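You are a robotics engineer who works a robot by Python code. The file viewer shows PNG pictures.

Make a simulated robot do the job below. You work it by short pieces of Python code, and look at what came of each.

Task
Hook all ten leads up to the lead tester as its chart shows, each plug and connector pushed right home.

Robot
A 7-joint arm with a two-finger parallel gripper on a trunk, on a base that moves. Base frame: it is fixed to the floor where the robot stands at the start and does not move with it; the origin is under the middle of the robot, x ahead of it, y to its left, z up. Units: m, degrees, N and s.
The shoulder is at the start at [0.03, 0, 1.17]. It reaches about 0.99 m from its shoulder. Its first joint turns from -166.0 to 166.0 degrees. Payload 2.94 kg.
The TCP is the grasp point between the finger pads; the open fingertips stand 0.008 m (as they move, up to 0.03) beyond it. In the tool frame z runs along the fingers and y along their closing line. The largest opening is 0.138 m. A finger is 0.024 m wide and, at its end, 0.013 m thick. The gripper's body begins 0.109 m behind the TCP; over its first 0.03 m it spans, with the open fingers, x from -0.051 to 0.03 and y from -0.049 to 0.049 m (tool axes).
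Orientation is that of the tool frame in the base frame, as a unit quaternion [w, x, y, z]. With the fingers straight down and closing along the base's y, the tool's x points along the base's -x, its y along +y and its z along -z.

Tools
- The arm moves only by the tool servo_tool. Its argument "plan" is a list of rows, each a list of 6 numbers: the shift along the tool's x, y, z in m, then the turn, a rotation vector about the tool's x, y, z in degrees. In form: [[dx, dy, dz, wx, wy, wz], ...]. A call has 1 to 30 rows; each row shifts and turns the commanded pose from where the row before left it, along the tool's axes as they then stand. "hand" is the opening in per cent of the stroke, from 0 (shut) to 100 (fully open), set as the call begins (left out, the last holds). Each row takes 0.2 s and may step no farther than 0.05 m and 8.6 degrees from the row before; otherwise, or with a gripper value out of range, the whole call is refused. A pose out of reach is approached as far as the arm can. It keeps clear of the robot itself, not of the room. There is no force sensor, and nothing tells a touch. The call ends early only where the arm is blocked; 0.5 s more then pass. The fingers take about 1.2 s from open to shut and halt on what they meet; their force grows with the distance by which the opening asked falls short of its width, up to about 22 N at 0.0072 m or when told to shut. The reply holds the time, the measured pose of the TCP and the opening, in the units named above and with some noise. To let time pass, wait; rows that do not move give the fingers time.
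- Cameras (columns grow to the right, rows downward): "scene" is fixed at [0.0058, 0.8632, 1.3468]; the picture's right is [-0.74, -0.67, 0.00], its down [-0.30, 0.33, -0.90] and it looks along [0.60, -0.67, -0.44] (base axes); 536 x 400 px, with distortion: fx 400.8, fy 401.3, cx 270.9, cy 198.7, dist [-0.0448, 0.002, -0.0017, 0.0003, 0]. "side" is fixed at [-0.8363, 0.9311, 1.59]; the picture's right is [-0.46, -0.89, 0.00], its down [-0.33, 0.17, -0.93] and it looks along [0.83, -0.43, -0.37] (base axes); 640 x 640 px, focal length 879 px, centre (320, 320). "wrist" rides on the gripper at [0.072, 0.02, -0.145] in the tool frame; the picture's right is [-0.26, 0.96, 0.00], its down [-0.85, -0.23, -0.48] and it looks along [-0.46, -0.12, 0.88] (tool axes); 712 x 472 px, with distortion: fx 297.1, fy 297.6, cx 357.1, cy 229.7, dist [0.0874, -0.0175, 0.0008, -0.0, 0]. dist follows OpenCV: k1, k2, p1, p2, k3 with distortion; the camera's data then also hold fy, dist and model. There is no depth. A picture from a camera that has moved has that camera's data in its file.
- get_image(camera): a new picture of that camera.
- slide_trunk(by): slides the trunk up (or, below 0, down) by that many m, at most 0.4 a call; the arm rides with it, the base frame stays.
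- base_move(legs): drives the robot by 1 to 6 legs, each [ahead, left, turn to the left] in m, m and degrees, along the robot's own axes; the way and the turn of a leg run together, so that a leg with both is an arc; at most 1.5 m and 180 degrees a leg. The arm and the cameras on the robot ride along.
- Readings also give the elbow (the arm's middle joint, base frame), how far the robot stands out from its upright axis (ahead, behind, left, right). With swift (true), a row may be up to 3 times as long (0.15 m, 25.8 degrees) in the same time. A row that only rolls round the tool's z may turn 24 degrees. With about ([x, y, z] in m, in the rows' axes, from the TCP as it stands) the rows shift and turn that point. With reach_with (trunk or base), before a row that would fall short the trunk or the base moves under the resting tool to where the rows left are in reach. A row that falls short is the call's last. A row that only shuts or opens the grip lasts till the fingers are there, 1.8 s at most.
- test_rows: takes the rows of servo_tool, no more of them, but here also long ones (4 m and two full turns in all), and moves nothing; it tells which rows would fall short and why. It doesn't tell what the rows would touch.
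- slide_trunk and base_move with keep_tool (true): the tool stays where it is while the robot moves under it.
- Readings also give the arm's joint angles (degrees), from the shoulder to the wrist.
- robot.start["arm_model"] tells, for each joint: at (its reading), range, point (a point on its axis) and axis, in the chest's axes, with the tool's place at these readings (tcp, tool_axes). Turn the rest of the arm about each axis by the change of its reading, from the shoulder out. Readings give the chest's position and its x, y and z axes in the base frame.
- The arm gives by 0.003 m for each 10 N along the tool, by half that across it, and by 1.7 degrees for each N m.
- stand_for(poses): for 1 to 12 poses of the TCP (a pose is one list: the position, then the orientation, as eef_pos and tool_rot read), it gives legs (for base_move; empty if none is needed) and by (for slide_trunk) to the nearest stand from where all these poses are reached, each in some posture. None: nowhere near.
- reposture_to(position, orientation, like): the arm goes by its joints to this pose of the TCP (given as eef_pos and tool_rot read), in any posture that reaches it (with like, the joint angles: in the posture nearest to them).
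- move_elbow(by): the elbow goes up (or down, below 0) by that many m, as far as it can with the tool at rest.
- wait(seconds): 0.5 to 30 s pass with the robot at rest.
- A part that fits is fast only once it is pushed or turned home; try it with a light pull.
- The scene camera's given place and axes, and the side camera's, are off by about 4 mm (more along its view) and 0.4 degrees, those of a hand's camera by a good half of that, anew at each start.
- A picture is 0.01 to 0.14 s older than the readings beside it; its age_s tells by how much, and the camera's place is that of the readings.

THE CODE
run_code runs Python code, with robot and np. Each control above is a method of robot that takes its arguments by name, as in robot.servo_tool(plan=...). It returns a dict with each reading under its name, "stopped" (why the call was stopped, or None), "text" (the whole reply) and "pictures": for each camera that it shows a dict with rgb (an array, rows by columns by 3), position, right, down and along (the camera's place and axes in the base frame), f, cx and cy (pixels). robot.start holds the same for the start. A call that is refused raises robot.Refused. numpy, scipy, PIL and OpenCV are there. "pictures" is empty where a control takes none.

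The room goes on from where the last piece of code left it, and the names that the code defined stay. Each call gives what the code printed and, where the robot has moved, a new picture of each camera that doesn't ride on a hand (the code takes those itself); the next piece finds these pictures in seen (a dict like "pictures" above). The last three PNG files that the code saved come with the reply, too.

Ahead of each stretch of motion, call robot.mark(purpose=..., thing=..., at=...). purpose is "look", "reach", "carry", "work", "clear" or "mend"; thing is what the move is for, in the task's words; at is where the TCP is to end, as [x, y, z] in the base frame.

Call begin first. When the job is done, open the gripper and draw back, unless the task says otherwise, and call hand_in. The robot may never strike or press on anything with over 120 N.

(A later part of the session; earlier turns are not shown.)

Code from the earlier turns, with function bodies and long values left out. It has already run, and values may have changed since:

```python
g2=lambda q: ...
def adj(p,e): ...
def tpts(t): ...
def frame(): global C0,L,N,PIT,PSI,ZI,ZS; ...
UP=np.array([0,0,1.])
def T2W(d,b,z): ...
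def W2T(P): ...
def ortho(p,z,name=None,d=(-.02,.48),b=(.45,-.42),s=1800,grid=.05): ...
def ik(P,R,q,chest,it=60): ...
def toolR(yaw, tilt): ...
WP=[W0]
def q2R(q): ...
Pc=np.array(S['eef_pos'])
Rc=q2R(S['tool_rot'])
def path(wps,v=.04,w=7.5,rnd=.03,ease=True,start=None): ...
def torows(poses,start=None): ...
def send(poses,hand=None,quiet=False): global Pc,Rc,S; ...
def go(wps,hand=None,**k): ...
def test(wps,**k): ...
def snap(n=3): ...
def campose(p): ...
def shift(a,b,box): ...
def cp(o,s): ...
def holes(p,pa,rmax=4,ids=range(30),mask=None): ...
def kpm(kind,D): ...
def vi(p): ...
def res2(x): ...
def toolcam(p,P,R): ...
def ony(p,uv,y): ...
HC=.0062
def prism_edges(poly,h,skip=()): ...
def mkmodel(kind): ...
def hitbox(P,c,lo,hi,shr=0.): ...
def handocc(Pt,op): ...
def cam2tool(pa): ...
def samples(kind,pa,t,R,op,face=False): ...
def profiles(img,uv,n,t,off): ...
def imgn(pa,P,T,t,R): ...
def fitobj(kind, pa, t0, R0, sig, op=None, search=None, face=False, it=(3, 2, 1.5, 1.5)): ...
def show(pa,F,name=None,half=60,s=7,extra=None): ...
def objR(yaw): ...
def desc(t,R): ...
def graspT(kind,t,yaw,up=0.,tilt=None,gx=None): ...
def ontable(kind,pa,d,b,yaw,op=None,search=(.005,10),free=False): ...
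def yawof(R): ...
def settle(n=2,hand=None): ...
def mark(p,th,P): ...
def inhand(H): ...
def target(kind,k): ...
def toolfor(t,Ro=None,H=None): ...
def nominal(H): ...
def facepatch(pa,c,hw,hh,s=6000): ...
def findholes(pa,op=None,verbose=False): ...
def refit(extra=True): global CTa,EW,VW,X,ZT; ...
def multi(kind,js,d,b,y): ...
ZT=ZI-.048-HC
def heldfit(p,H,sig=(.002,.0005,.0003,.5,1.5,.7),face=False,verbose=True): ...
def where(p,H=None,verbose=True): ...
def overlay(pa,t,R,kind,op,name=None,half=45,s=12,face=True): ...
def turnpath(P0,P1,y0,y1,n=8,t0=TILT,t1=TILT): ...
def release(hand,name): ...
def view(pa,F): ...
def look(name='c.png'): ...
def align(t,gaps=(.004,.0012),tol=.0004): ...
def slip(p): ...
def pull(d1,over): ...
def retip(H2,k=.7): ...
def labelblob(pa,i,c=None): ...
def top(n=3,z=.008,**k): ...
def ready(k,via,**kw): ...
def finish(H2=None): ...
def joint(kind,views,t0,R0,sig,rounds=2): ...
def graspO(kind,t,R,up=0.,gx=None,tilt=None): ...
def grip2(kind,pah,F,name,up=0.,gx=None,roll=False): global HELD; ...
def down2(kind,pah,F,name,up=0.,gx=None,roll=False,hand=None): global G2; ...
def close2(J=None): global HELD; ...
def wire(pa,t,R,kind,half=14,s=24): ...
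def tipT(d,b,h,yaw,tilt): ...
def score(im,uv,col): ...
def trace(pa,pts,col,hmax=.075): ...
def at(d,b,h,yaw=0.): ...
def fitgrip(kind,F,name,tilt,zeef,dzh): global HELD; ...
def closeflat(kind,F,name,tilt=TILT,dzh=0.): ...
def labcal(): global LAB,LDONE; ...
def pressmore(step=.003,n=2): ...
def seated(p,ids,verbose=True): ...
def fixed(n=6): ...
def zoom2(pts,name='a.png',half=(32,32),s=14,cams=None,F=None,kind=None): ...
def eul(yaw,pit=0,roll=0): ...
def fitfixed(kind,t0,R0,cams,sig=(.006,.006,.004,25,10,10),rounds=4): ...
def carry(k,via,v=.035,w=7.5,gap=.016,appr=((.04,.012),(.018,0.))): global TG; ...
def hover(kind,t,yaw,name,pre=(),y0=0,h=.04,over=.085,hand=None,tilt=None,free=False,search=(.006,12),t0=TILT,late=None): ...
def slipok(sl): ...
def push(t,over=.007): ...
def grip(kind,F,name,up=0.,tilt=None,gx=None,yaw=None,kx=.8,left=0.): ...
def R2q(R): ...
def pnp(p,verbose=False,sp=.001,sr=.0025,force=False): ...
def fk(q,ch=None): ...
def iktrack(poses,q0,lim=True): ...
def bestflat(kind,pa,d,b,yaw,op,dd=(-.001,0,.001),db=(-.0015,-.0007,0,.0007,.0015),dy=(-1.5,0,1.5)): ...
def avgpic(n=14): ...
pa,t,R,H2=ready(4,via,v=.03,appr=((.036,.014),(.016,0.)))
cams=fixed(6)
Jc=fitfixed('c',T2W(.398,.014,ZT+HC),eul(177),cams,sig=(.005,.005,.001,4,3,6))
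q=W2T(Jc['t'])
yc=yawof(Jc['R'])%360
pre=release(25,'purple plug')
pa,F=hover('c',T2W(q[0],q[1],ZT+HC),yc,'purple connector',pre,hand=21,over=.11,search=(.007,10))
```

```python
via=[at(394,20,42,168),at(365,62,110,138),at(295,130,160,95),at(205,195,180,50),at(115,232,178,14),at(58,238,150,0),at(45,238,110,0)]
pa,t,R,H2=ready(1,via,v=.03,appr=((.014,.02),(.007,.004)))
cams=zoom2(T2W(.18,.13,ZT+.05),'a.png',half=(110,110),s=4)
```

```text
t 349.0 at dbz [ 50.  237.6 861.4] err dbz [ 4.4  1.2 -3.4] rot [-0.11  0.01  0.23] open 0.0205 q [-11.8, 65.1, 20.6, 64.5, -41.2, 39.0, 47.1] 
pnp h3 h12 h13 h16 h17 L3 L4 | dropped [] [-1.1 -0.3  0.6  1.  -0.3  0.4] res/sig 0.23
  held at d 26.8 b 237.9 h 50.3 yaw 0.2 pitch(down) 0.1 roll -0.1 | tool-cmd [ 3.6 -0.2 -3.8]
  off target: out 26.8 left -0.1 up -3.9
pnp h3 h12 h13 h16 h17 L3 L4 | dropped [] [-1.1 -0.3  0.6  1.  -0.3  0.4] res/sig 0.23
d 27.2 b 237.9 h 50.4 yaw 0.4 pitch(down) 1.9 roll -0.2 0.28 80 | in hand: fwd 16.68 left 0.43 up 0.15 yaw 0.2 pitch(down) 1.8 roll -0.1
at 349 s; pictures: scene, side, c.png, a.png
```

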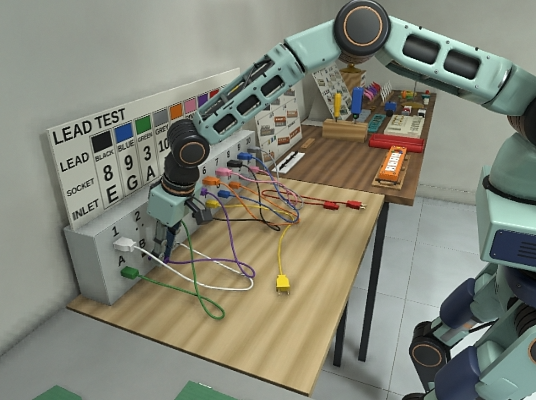

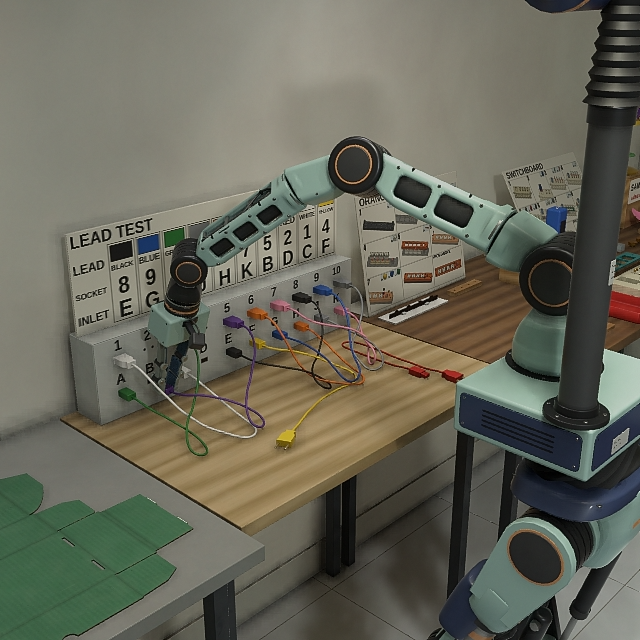

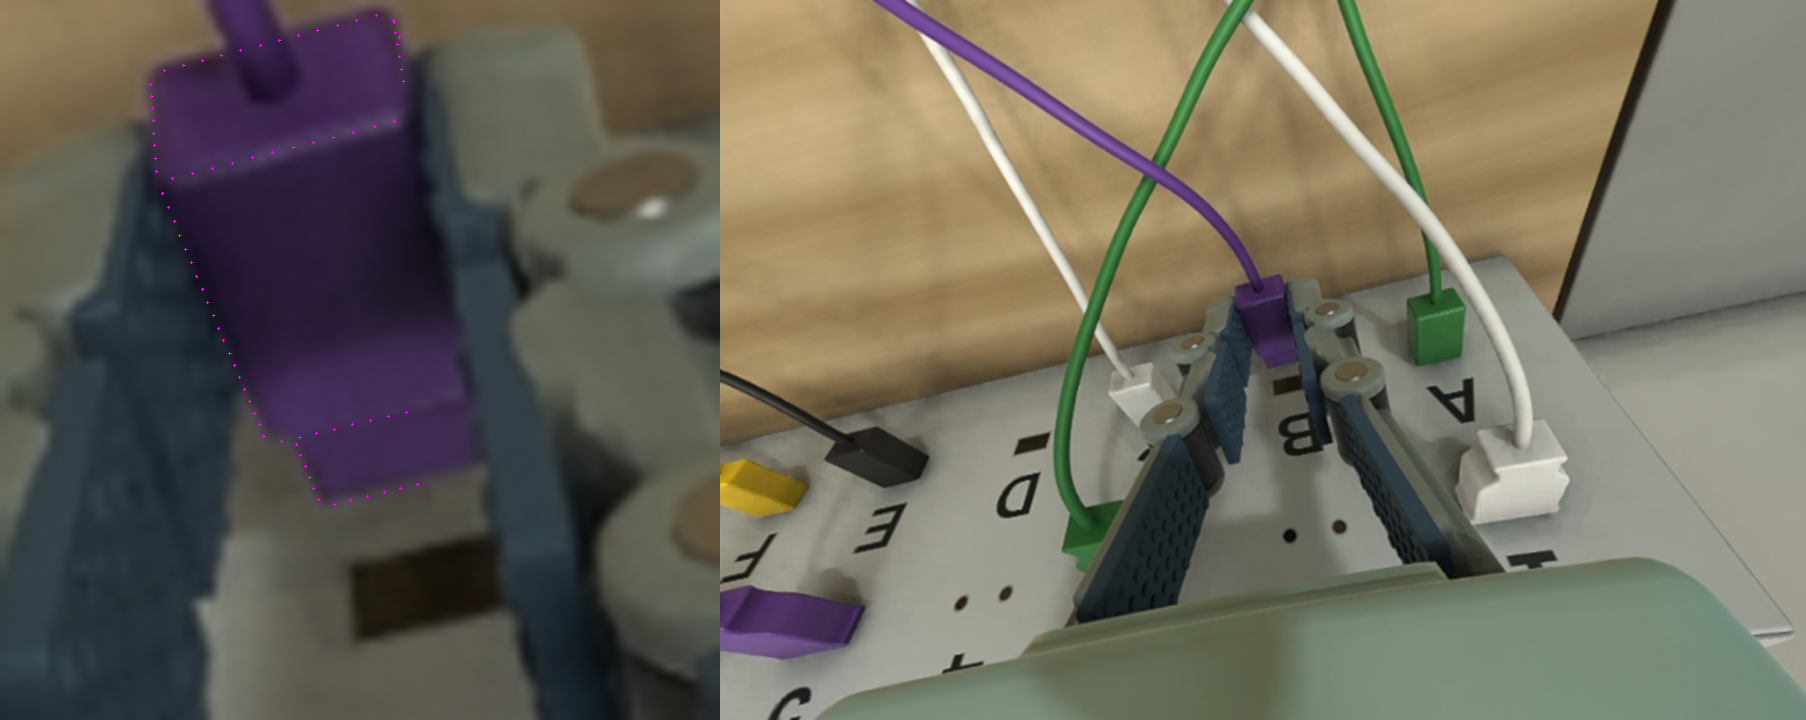

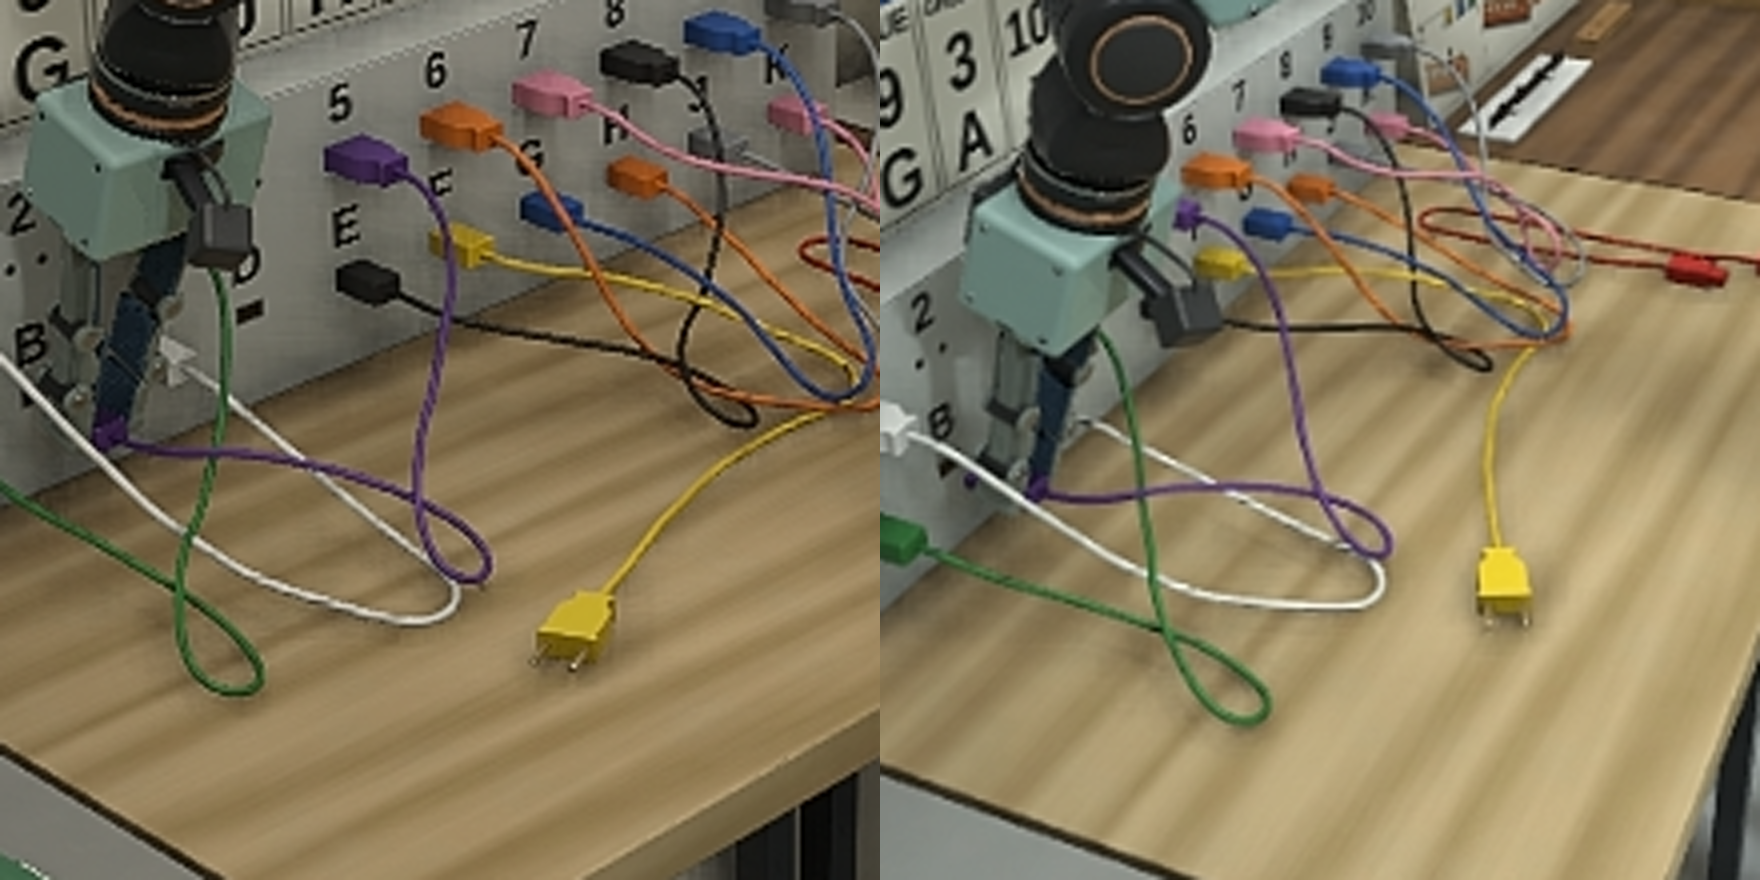

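```python
ok,t=finish(H2)
pa_,o=seated(WP[-1],[('c',0),('p',0),('c',4),('p',4)])
```

```text
pnp h12 h13 h16 h17 L3 L4 | dropped [] [-0.5 -0.7 -0.2 -1.5 -0.6  2.8] res/sig 0.64
  held at d 16.2 b 238.6 h 53.9 yaw 0.3 pitch(down) 0.1 roll -0.0 | tool-cmd [ 3.6  0.3 -4.1]
  off target: out 16.2 left 0.6 up -0.3
pnp h12 h13 h16 h17 L3 L4 | dropped [] [-0.6  0.3 -0.3 -1.1 -1.4 -0.4] res/sig 0.96
  held at d 14.4 b 237.0 h 55.8 yaw 0.3 pitch(down) 0.1 roll -0.1 | tool-cmd [ 3.7 -0.6 -2.5]
  off target: out 14.4 left -1.0 up 1.6
pnp h12 h13 h16 h17 L4 | dropped [] [-0.4 -0.7 -0.4 -0.9  0.9 -0.6] res/sig 0.55
  held at d 8.4 b 237.9 h 53.9 yaw 0.1 pitch(down) 0.4 roll -0.2 | tool-cmd [ 3.8 -0.5 -2.7]
  off target: out 8.4 left -0.1 up -0.3
  slip px [ 0.07 -0.1 ]
pnp h12 h13 h16 h17 L4 | dropped [] [-0.7 -0.6 -0.8  0.9  0.1 -0.7] res/sig 0.82
  held at d -1.6 b 237.9 h 53.7 yaw -0.1 pitch(down) 0.9 roll -0.3 | tool-cmd [ 8.7 -0.4 -2.6]
  off target: out -1.6 left -0.1 up -0.5
  slip px [ 0.27 -0.19] lag 5.4
pnp h12 h13 h16 h17 L4 | dropped [] [ 0.3  0.5  0.8  1.3  2.3 -1.6] res/sig 0.61
  held at d -1.6 b 237.9 h 53.7 yaw -0.0 pitch(down) 0.2 roll -0.2 | tool-cmd [ 1.5 -0.5 -3. ]
  off target: out -1.6 left -0.1 up -0.5
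  pull: moved 0.07 slip [ 0.26 -0.17]
HOLDS
c 0 d 0.2 b 305.6 h 54.2 yaw 0.4 pitch(down) -0.5 roll 0.2 0.29 117
p 0 d -0.5 b 305.9 h 124.4 yaw 0.1 pitch(down) -0.5 roll 0.1 0.19 48
c 4 d 0.4 b 34.0 h 54.2 yaw 0.1 pitch(down) -0.1 roll 0.0 0.19 115
at 354 s; pictures: scene, side, c.png
```

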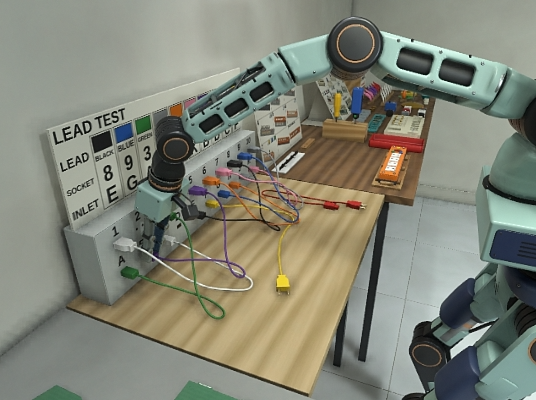

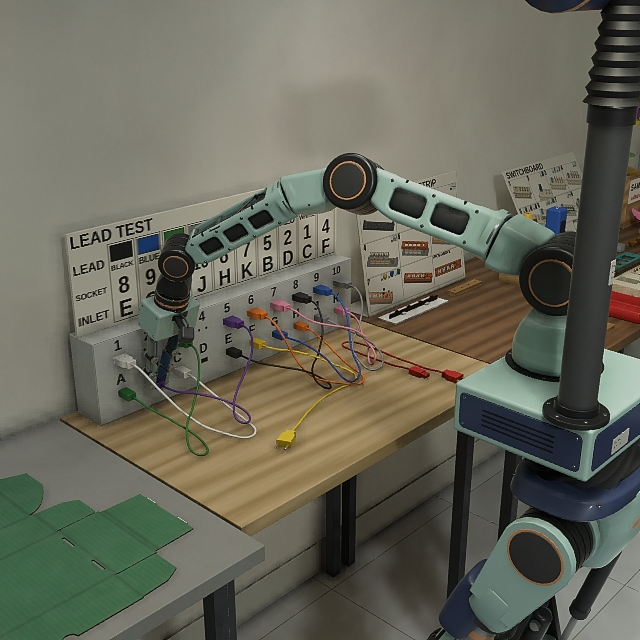

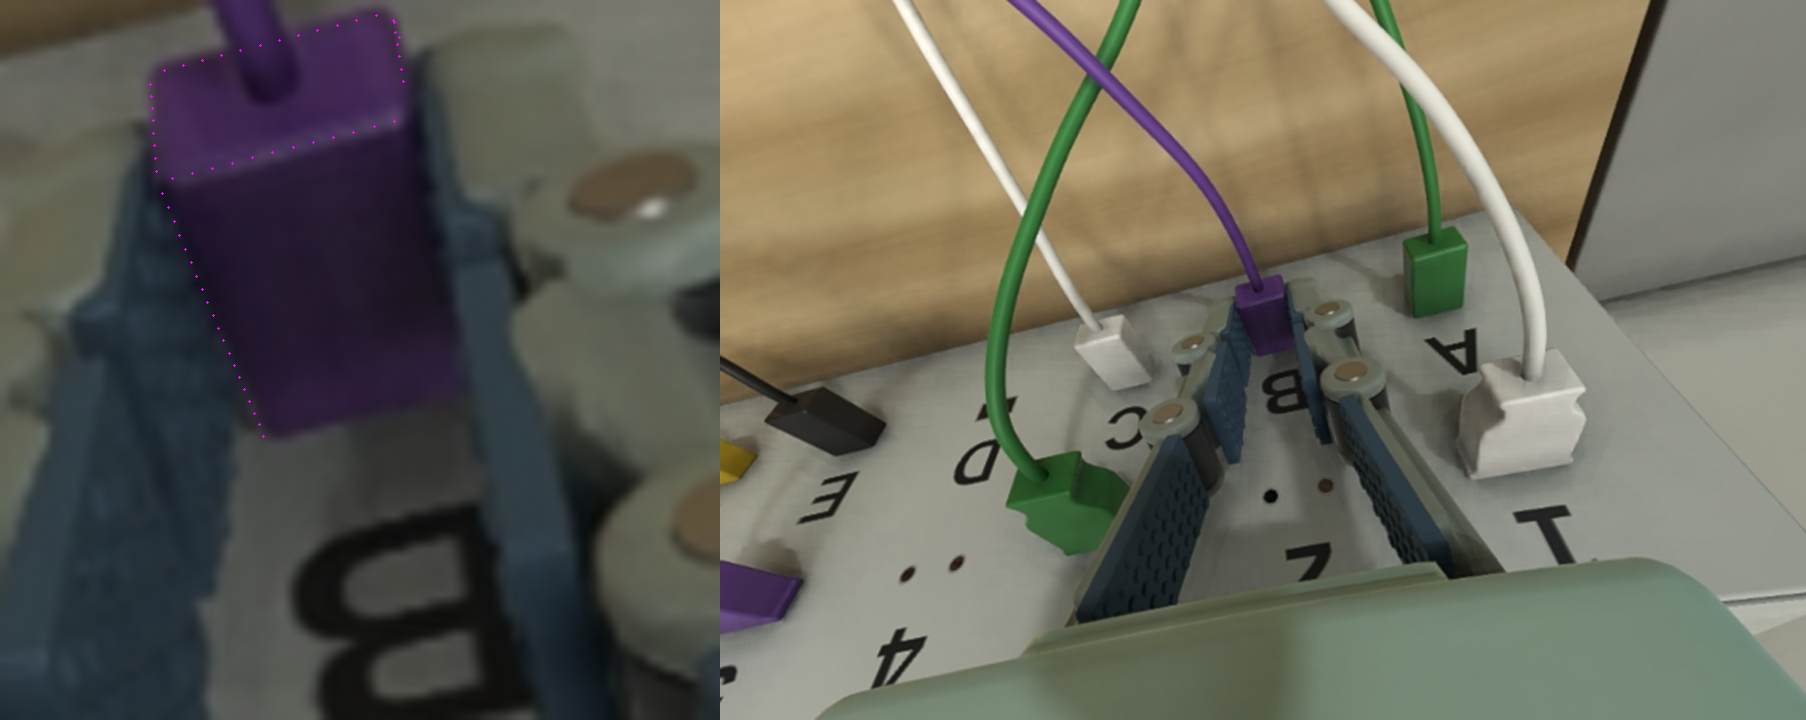

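```python
cams=fixed(6);Jr=fitfixed('p',T2W(.385,-.272,ZT+HC),eul(182),cams[1:],sig=(.004,.004,.0005,2,2,4));print(desc(Jr['t'],Jr['R']))
mark('clear','purple connector',Pc-N*.04+UP*.14)
send([(Pc,Rc)],hand=20,quiet=True)
pre=[(Pc-N*.008+UP*.025,Rc),(Pc-N*.022+UP*.09,Rc),(Pc-N*.05+UP*.135-L*.01,toolR(8,20))]
pa,F=hover('p',T2W(.384,-.272,ZT+HC),182,'red plug',pre,y0=8,hand=26,over=.12,search=(.006,8))
```

```text
d 385.3 b -272.0 h 6.3 yaw -174.1 pitch(down) 9.1 roll -0.5
t 361.0 at dbz [ 358.7 -271.1  852.4] err dbz [ 1.6  2.6 -1.5] rot [-0.27  0.33 -0.18] open 0.0361 q [69.3, 74.3, 63.6, 93.0, -69.2, 83.7, -167.1] 
red plug d 385.4 b -271.9 h 6.1 yaw 176.4 pitch(down) 0.3 roll -0.2 0.34 101 holes 0
at 361 s; pictures: scene, side, a.png
```

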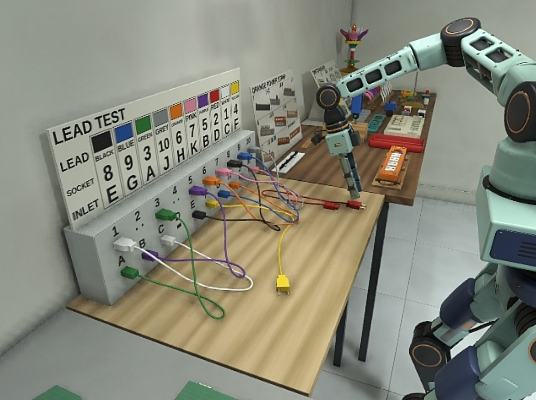

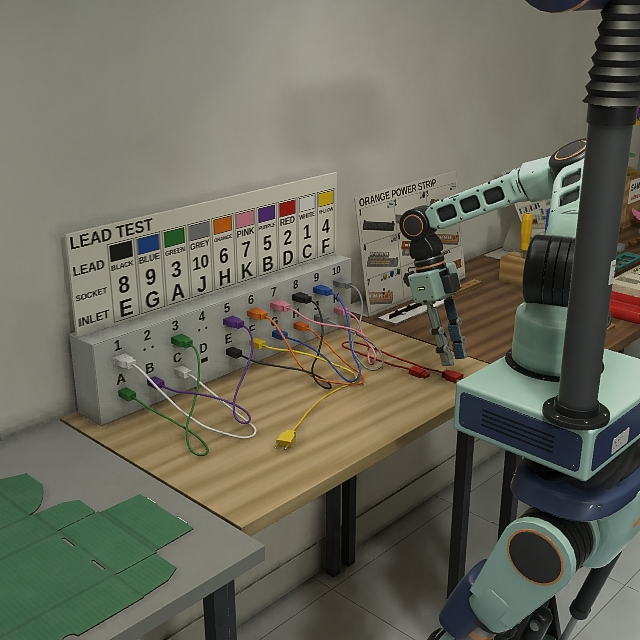

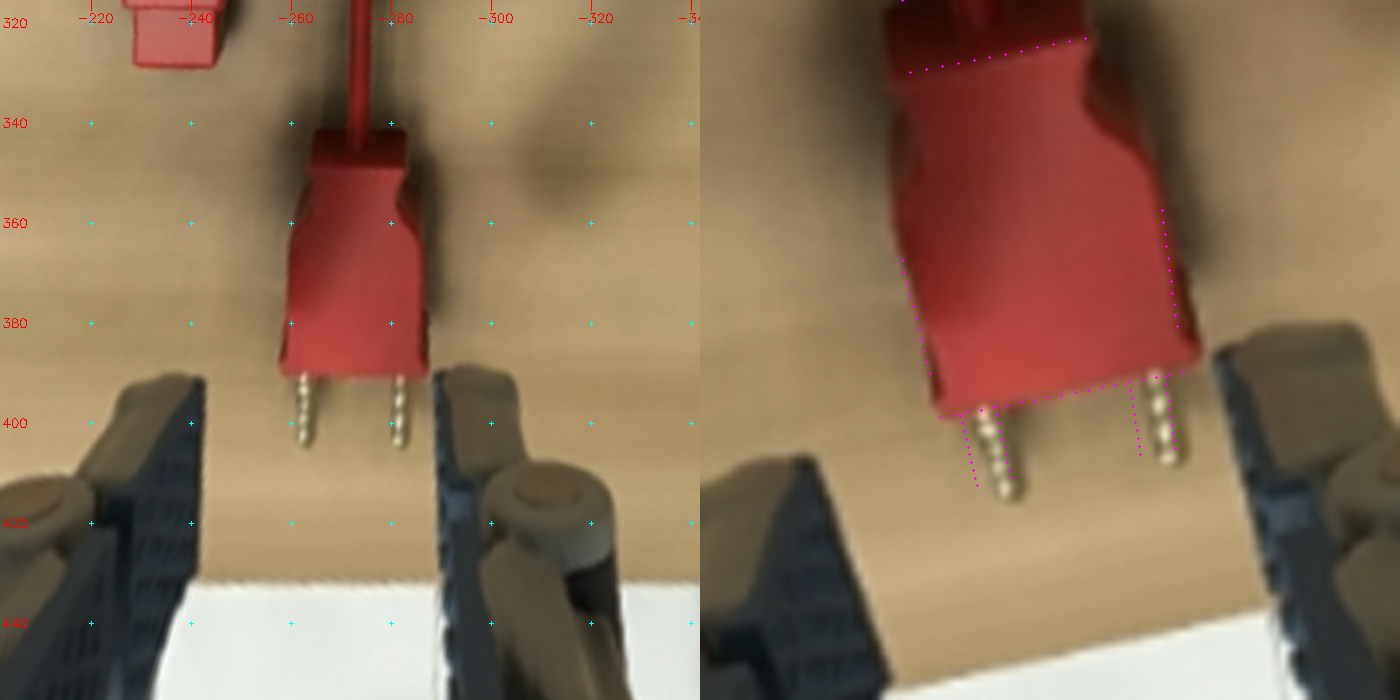

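```python
F=dict(t=T2W(.3853,-.2728,ZT+HC),R=objR(178.5))
zr=[]
pa,F2=grip('p',F,'red plug',kx=.7,up=.0005)
pa_,Fh,H2=heldfit(WP[-1],HELD,(.002,.0005,.0002,.3,1,.5))
```

```text
hover err [ 3.9825  2.3667 -0.3695] 0
down: off [ 0.2  0.4 -0.1]
t 363.1 at dbz [ 357.2 -275.1  813.2] err dbz [ 3.   2.1 -0.4] rot [-0.37  0.22 -0.08] open 0.0275 q [67.9, 77.8, 60.3, 89.7, -70.3, 80.8, -165.6] 
pnp  | dropped [] [0. 0. 0. 0. 0. 0.] res/sig -
z cam/eef/cmd [-0.4 -0.4  0. ] free-height fit [ 0.31 -0.01 -0.39  0.03  0.22  0.5 ]
gripped d 384.9 b -272.5 h 6.1 yaw 179.2 pitch(down) 0.5 roll 0.1 0.29 75 in hand: fwd 15.94 left 0.61 up 0.33 yaw 0.7 pitch(down) 0.8 roll 0.0
pnp  | dropped [] [0. 0. 0. 0. 0. 0.] res/sig -
d 384.8 b -272.5 h 6.1 yaw 178.9 pitch(down) 0.9 roll 0.1 0.24 74 | in hand: fwd 15.77 left 0.57 up 0.37 yaw 0.5 pitch(down) 1.3 roll 0.0
at 363 s; pictures: scene, side, b.png
```

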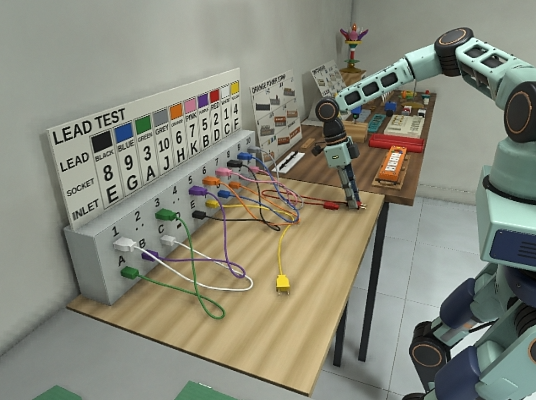

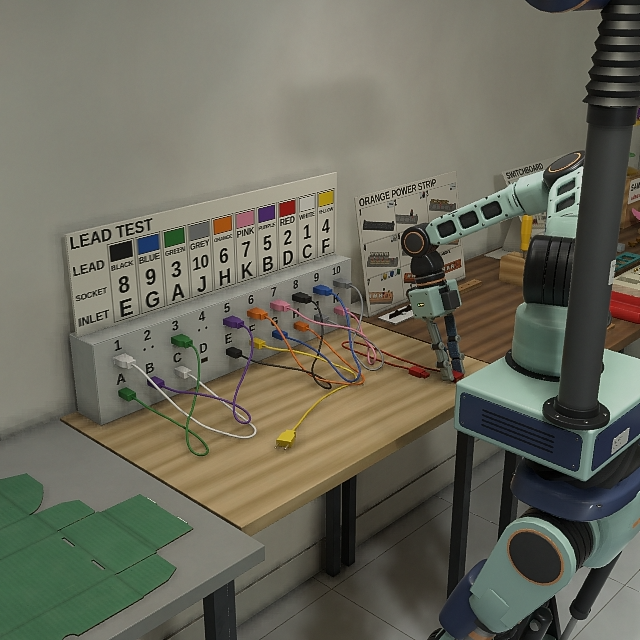

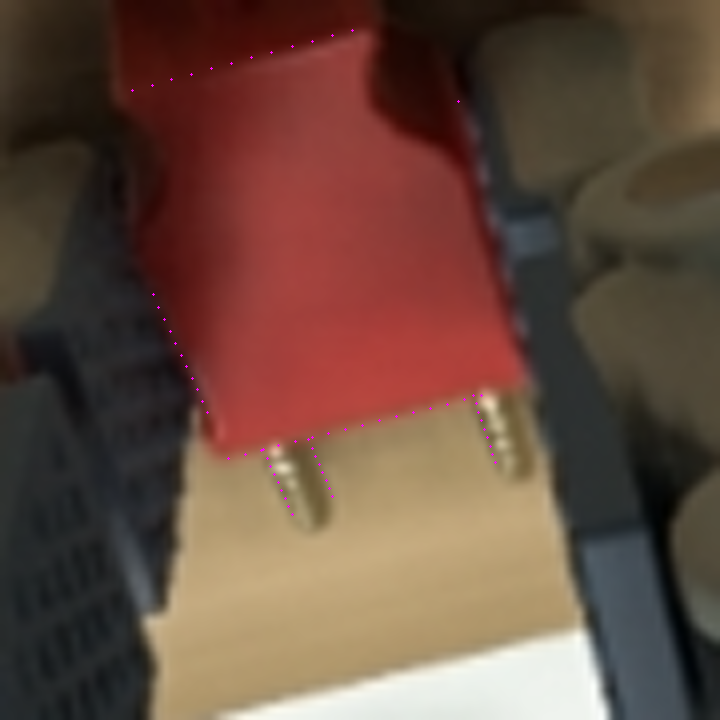

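```python
wps=[at(392,-268,40,176),at(405,-200,62,160),at(405,-90,52,135),at(400,10,42,118),at(392,85,42,108)]
tr=robot.test_rows(plan=torows(wps))['text'];assert 'every row' in tr,tr
mark('carry','red plug',toolfor(target('p',1))[0])
go(wps,v=.03,rnd=.02)
cams=fixed(6);zoom2(T2W(.28,-.16,ZT+.02),'a.png',half=(90,85),s=5,cams=cams);top()
```

```text
t 366.4 at dbz [383.5  60.7 848.9] err dbz [-0.1  1.1 -0.7] rot [-0.42  0.02  0.2 ] open 0.0279 q [54.9, 64.1, 61.6, 125.6, -60.2, 41.6, -62.1]
at 366 s; pictures: scene, side, a.png, b.png, c.png
```

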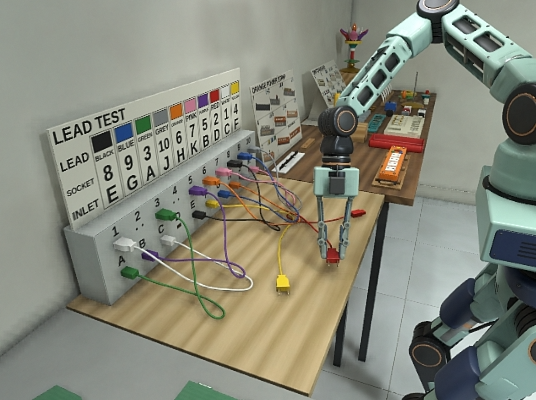

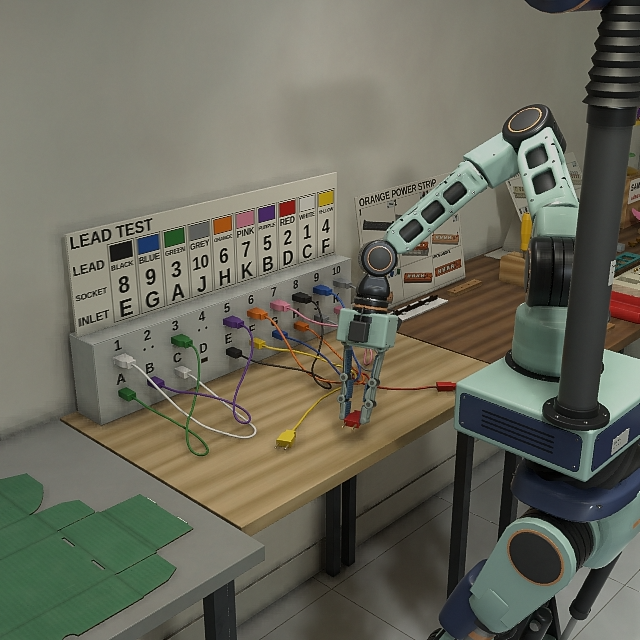

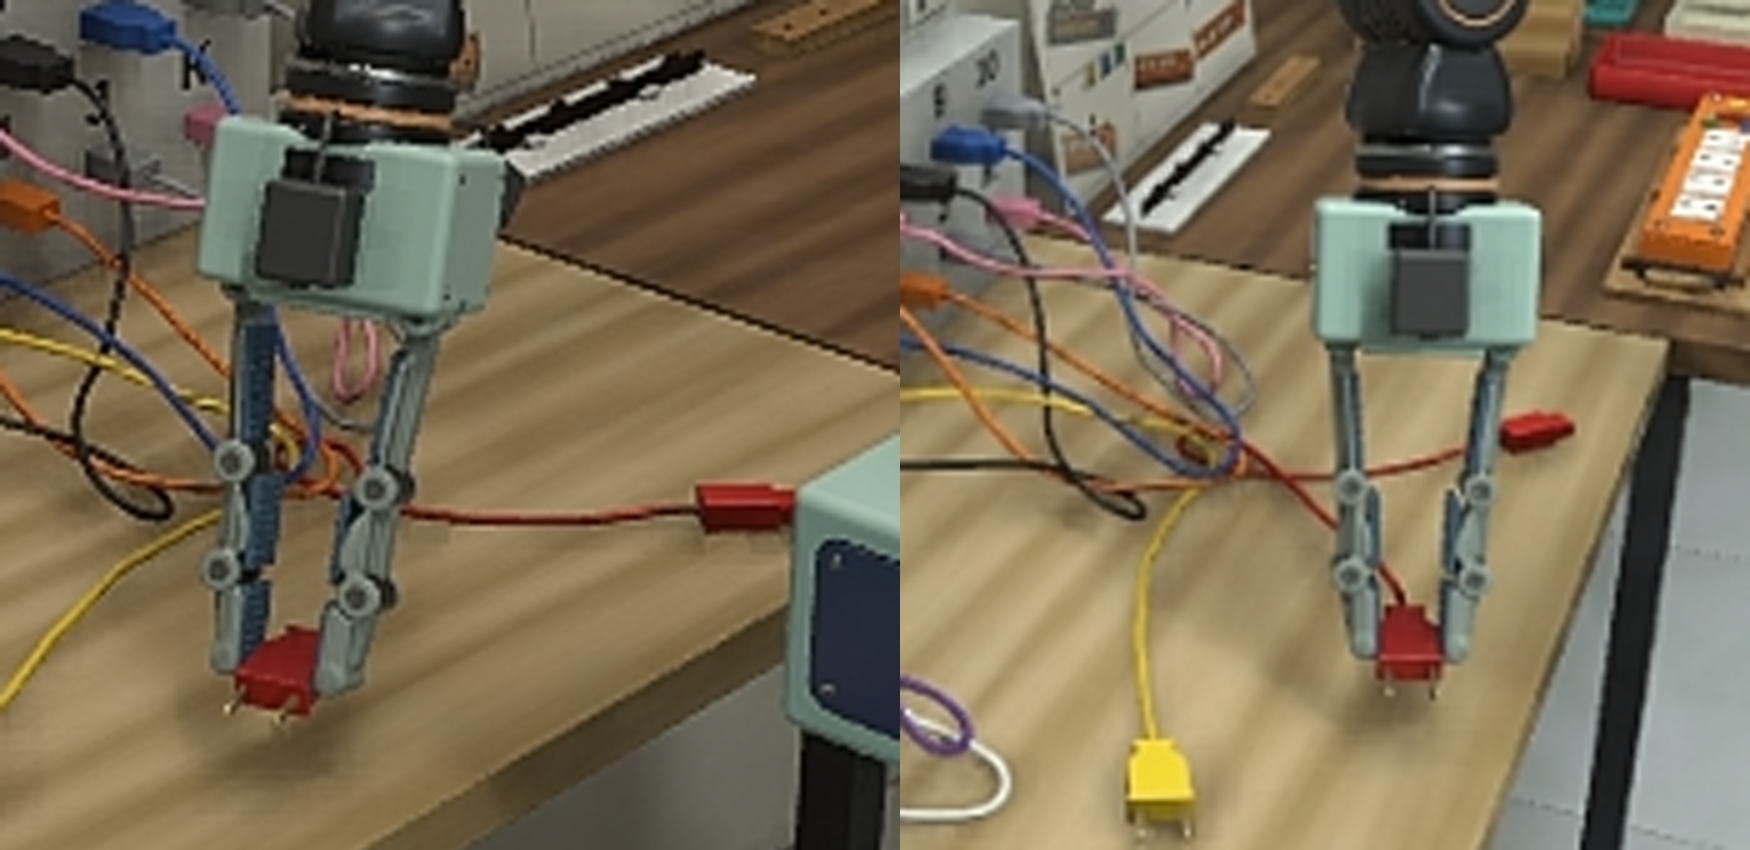

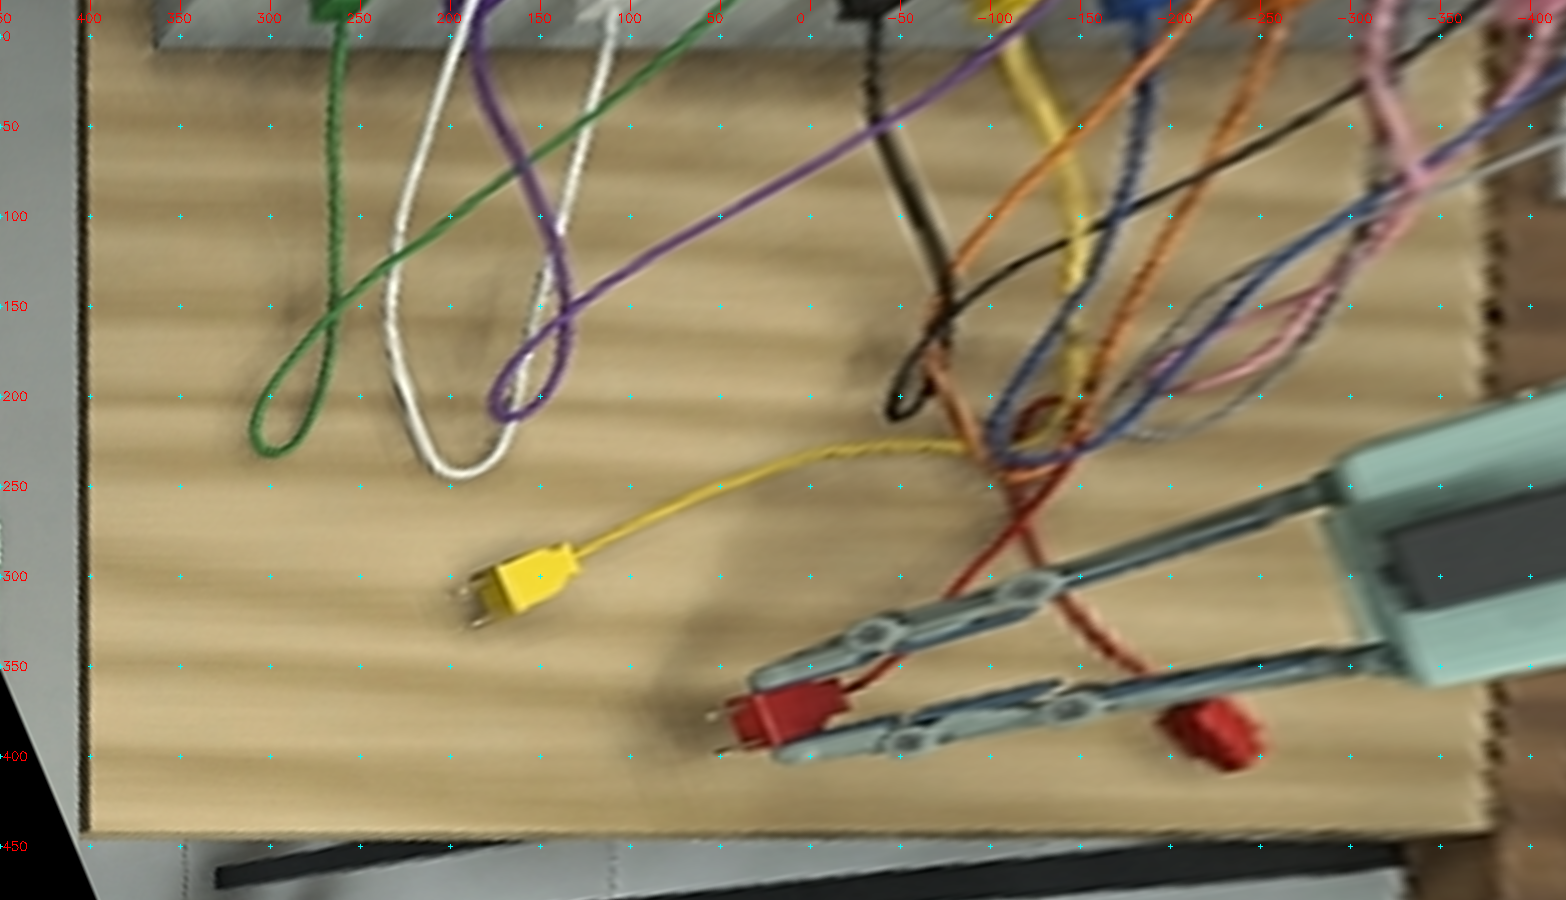

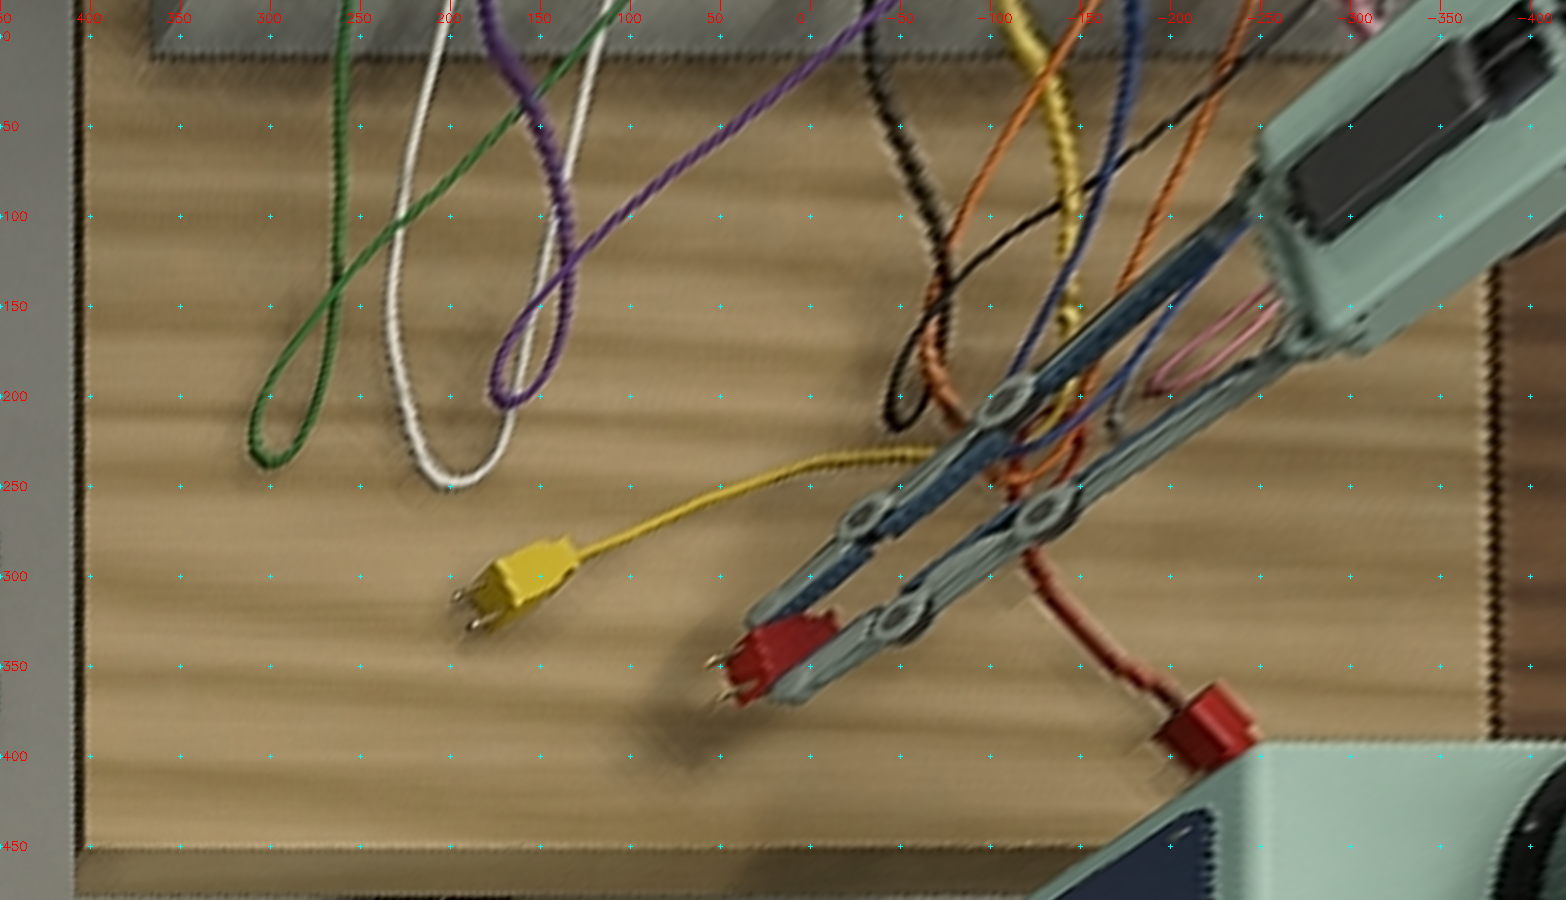

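```python
wps=[at(398,150,44,108),at(392,215,55,100)]
tr=robot.test_rows(plan=torows(wps))['text'];assert 'every row' in tr,tr
go(wps,v=.03,rnd=.02)
cams=fixed(6);zoom2(T2W(.30,-.10,ZT+.02),'a.png',half=(90,85),s=5,cams=cams);ortho(cams[1],ZT+.008,'b.png');None
```

```text
t 368.1 at dbz [386.9 189.7 861.9] err dbz [1.4 1.2 0.4] rot [-0.41  0.02  0.12] open 0.0279 q [34.5, 59.3, 60.1, 126.5, -64.6, 32.0, -31.5]
at 368 s; pictures: scene, side, a.png, b.png
```

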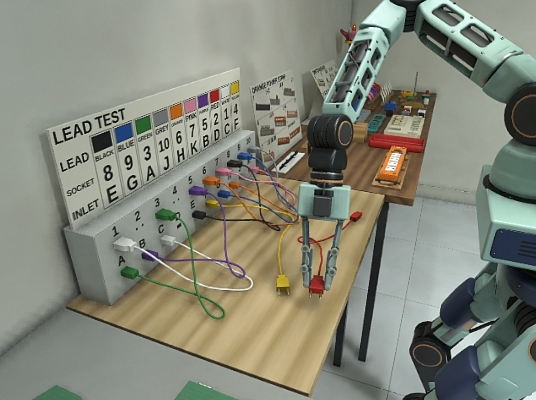

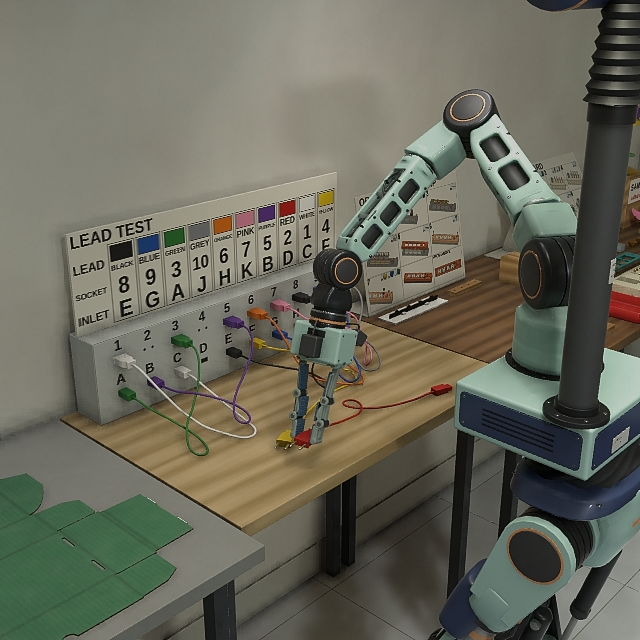

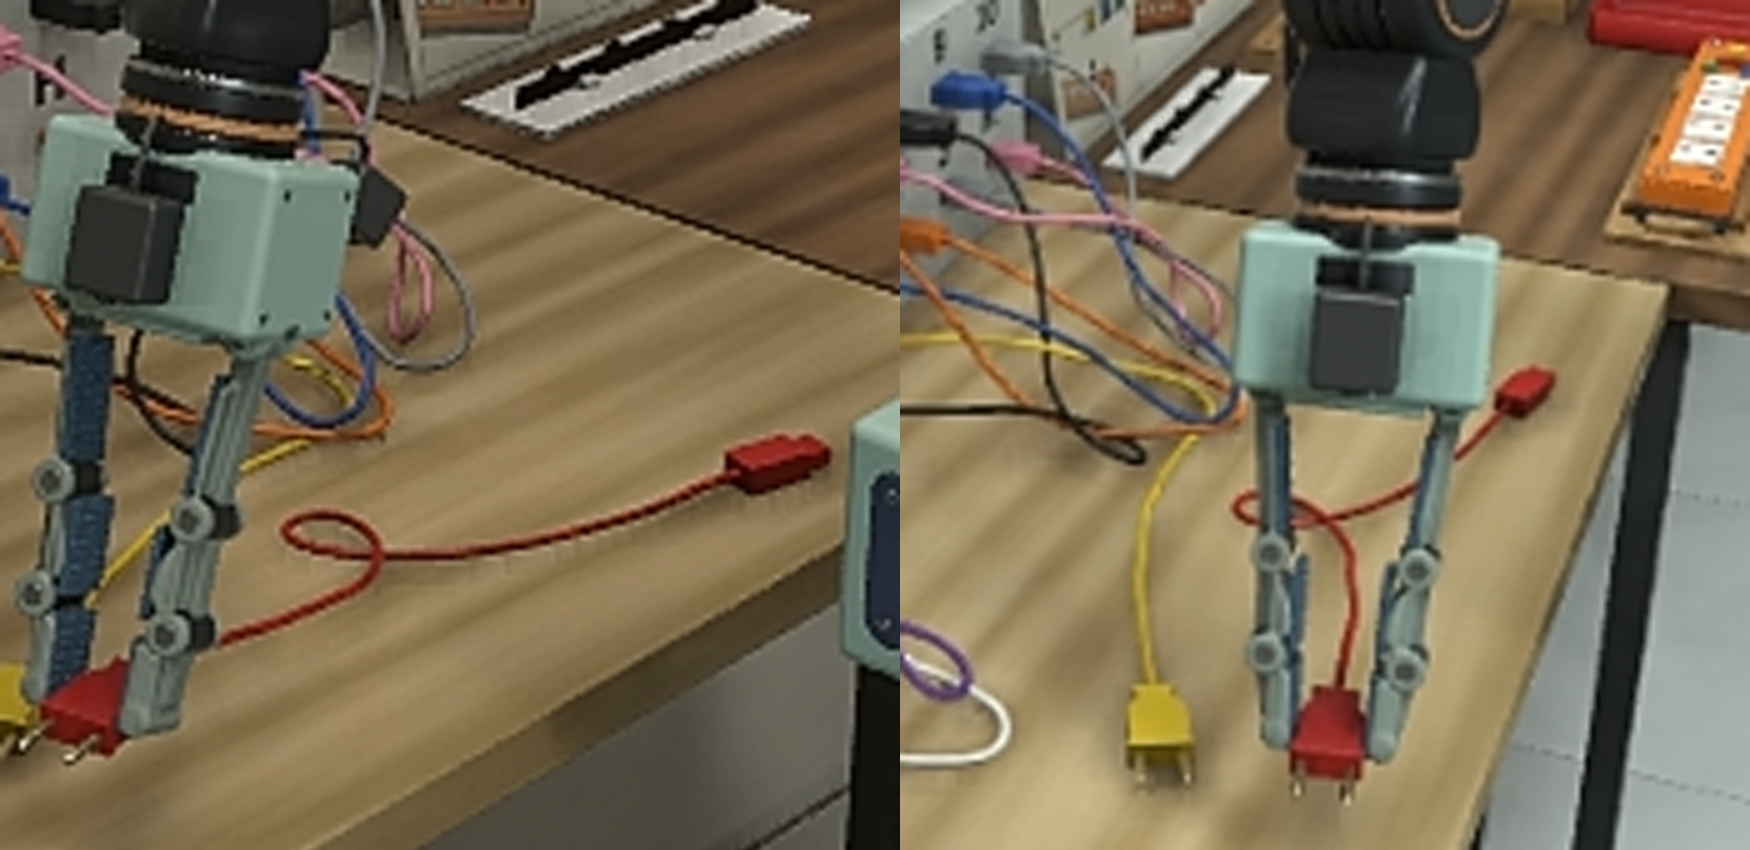

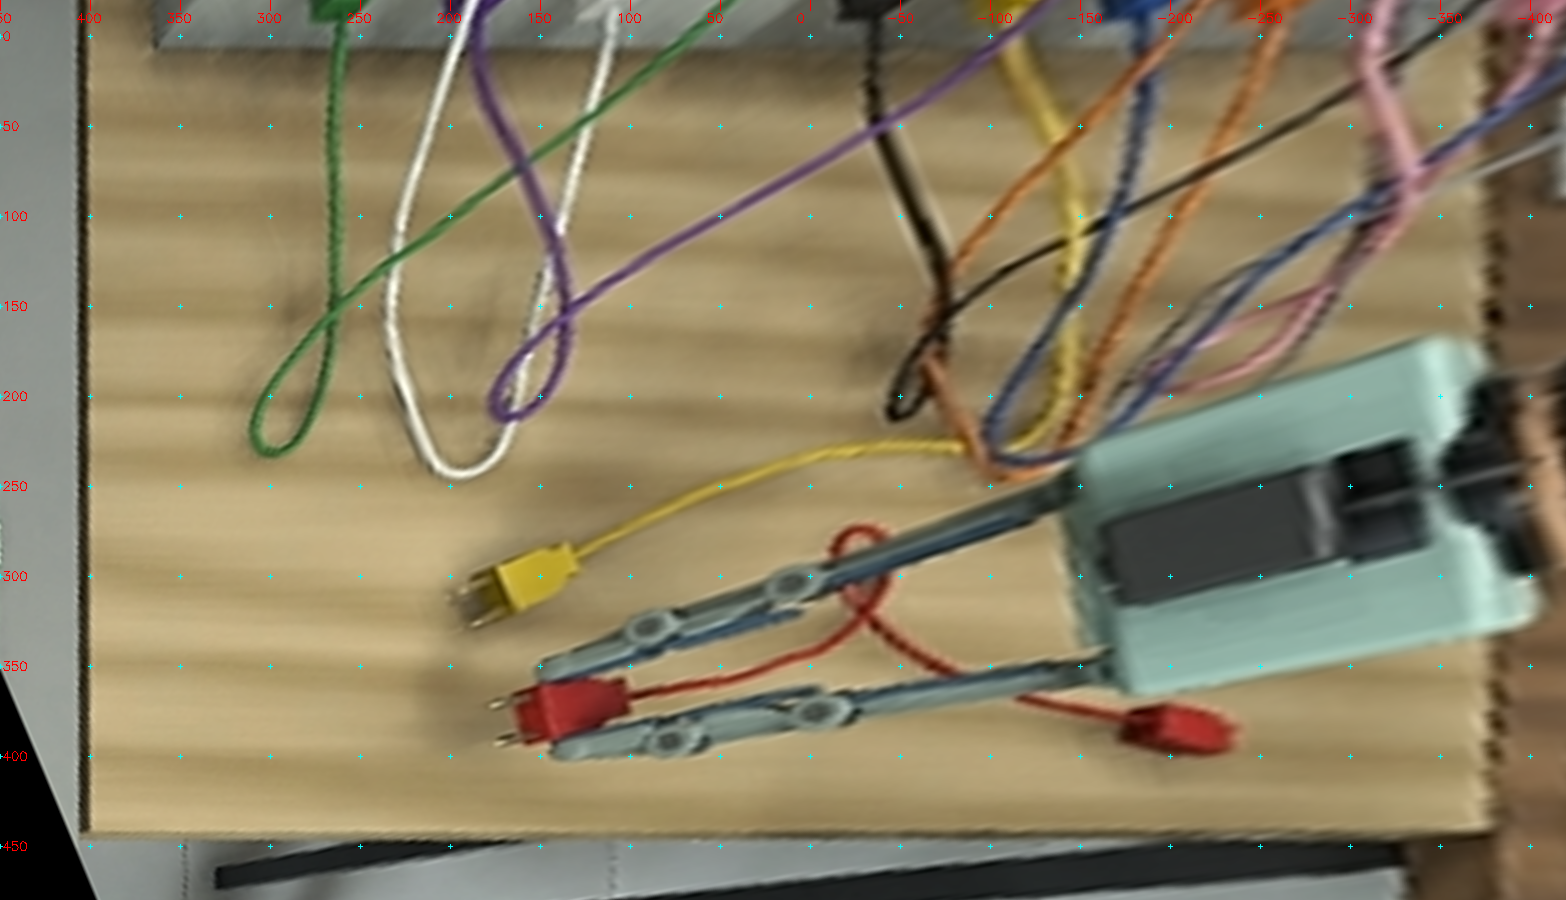

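```python
via=[at(350,262,115,78),at(255,268,168,45),at(150,250,175,16),at(95,240,160,2)]
pa,t,R,H2=ready(1,via,v=.03,appr=((.034,.018),(.016,0.)))
cams=fixed(6);zoom2(T2W(.25,.05,ZT+.03),'a.png',half=(100,95),s=4,cams=cams);ortho(cams[1],ZT+.008,'b.png');None
```

```text
t 372.0 at dbz [ 54.8 237.4 931.2] err dbz [ 2.3  2.9 -2.8] rot [-0.18 -0.12  0.1 ] open 0.0279 q [-6.2, 60.2, 32.0, 66.2, -48.8, 47.5, 49.5] 
pnp h3 h13 h16 h17 L3 L4 L10 L13 L14 | dropped [] [-0.4 -0.1  0.4 -0.2  0.4 -0.7] res/sig 0.33
  held at d 31.3 b 239.0 h 121.9 yaw 0.2 pitch(down) -0.0 roll -0.1 | tool-cmd [ 2.3  0.9 -2.3]
  off target: out 31.3 left 1.0 up -2.3
pnp h3 h13 h16 h17 L3 L4 L10 L13 L14 | dropped [] [-0.4 -0.1  0.4 -0.2  0.4 -0.7] res/sig 0.33
d 32.1 b 238.9 h 121.9 yaw 1.0 pitch(down) 1.1 roll -0.2 0.15 76 | in hand: fwd 15.10 left 0.55 up 0.33 yaw 0.8 pitch(down) 1.1 roll -0.1
at 373 s; pictures: scene, side, c.png, a.png, b.png
```

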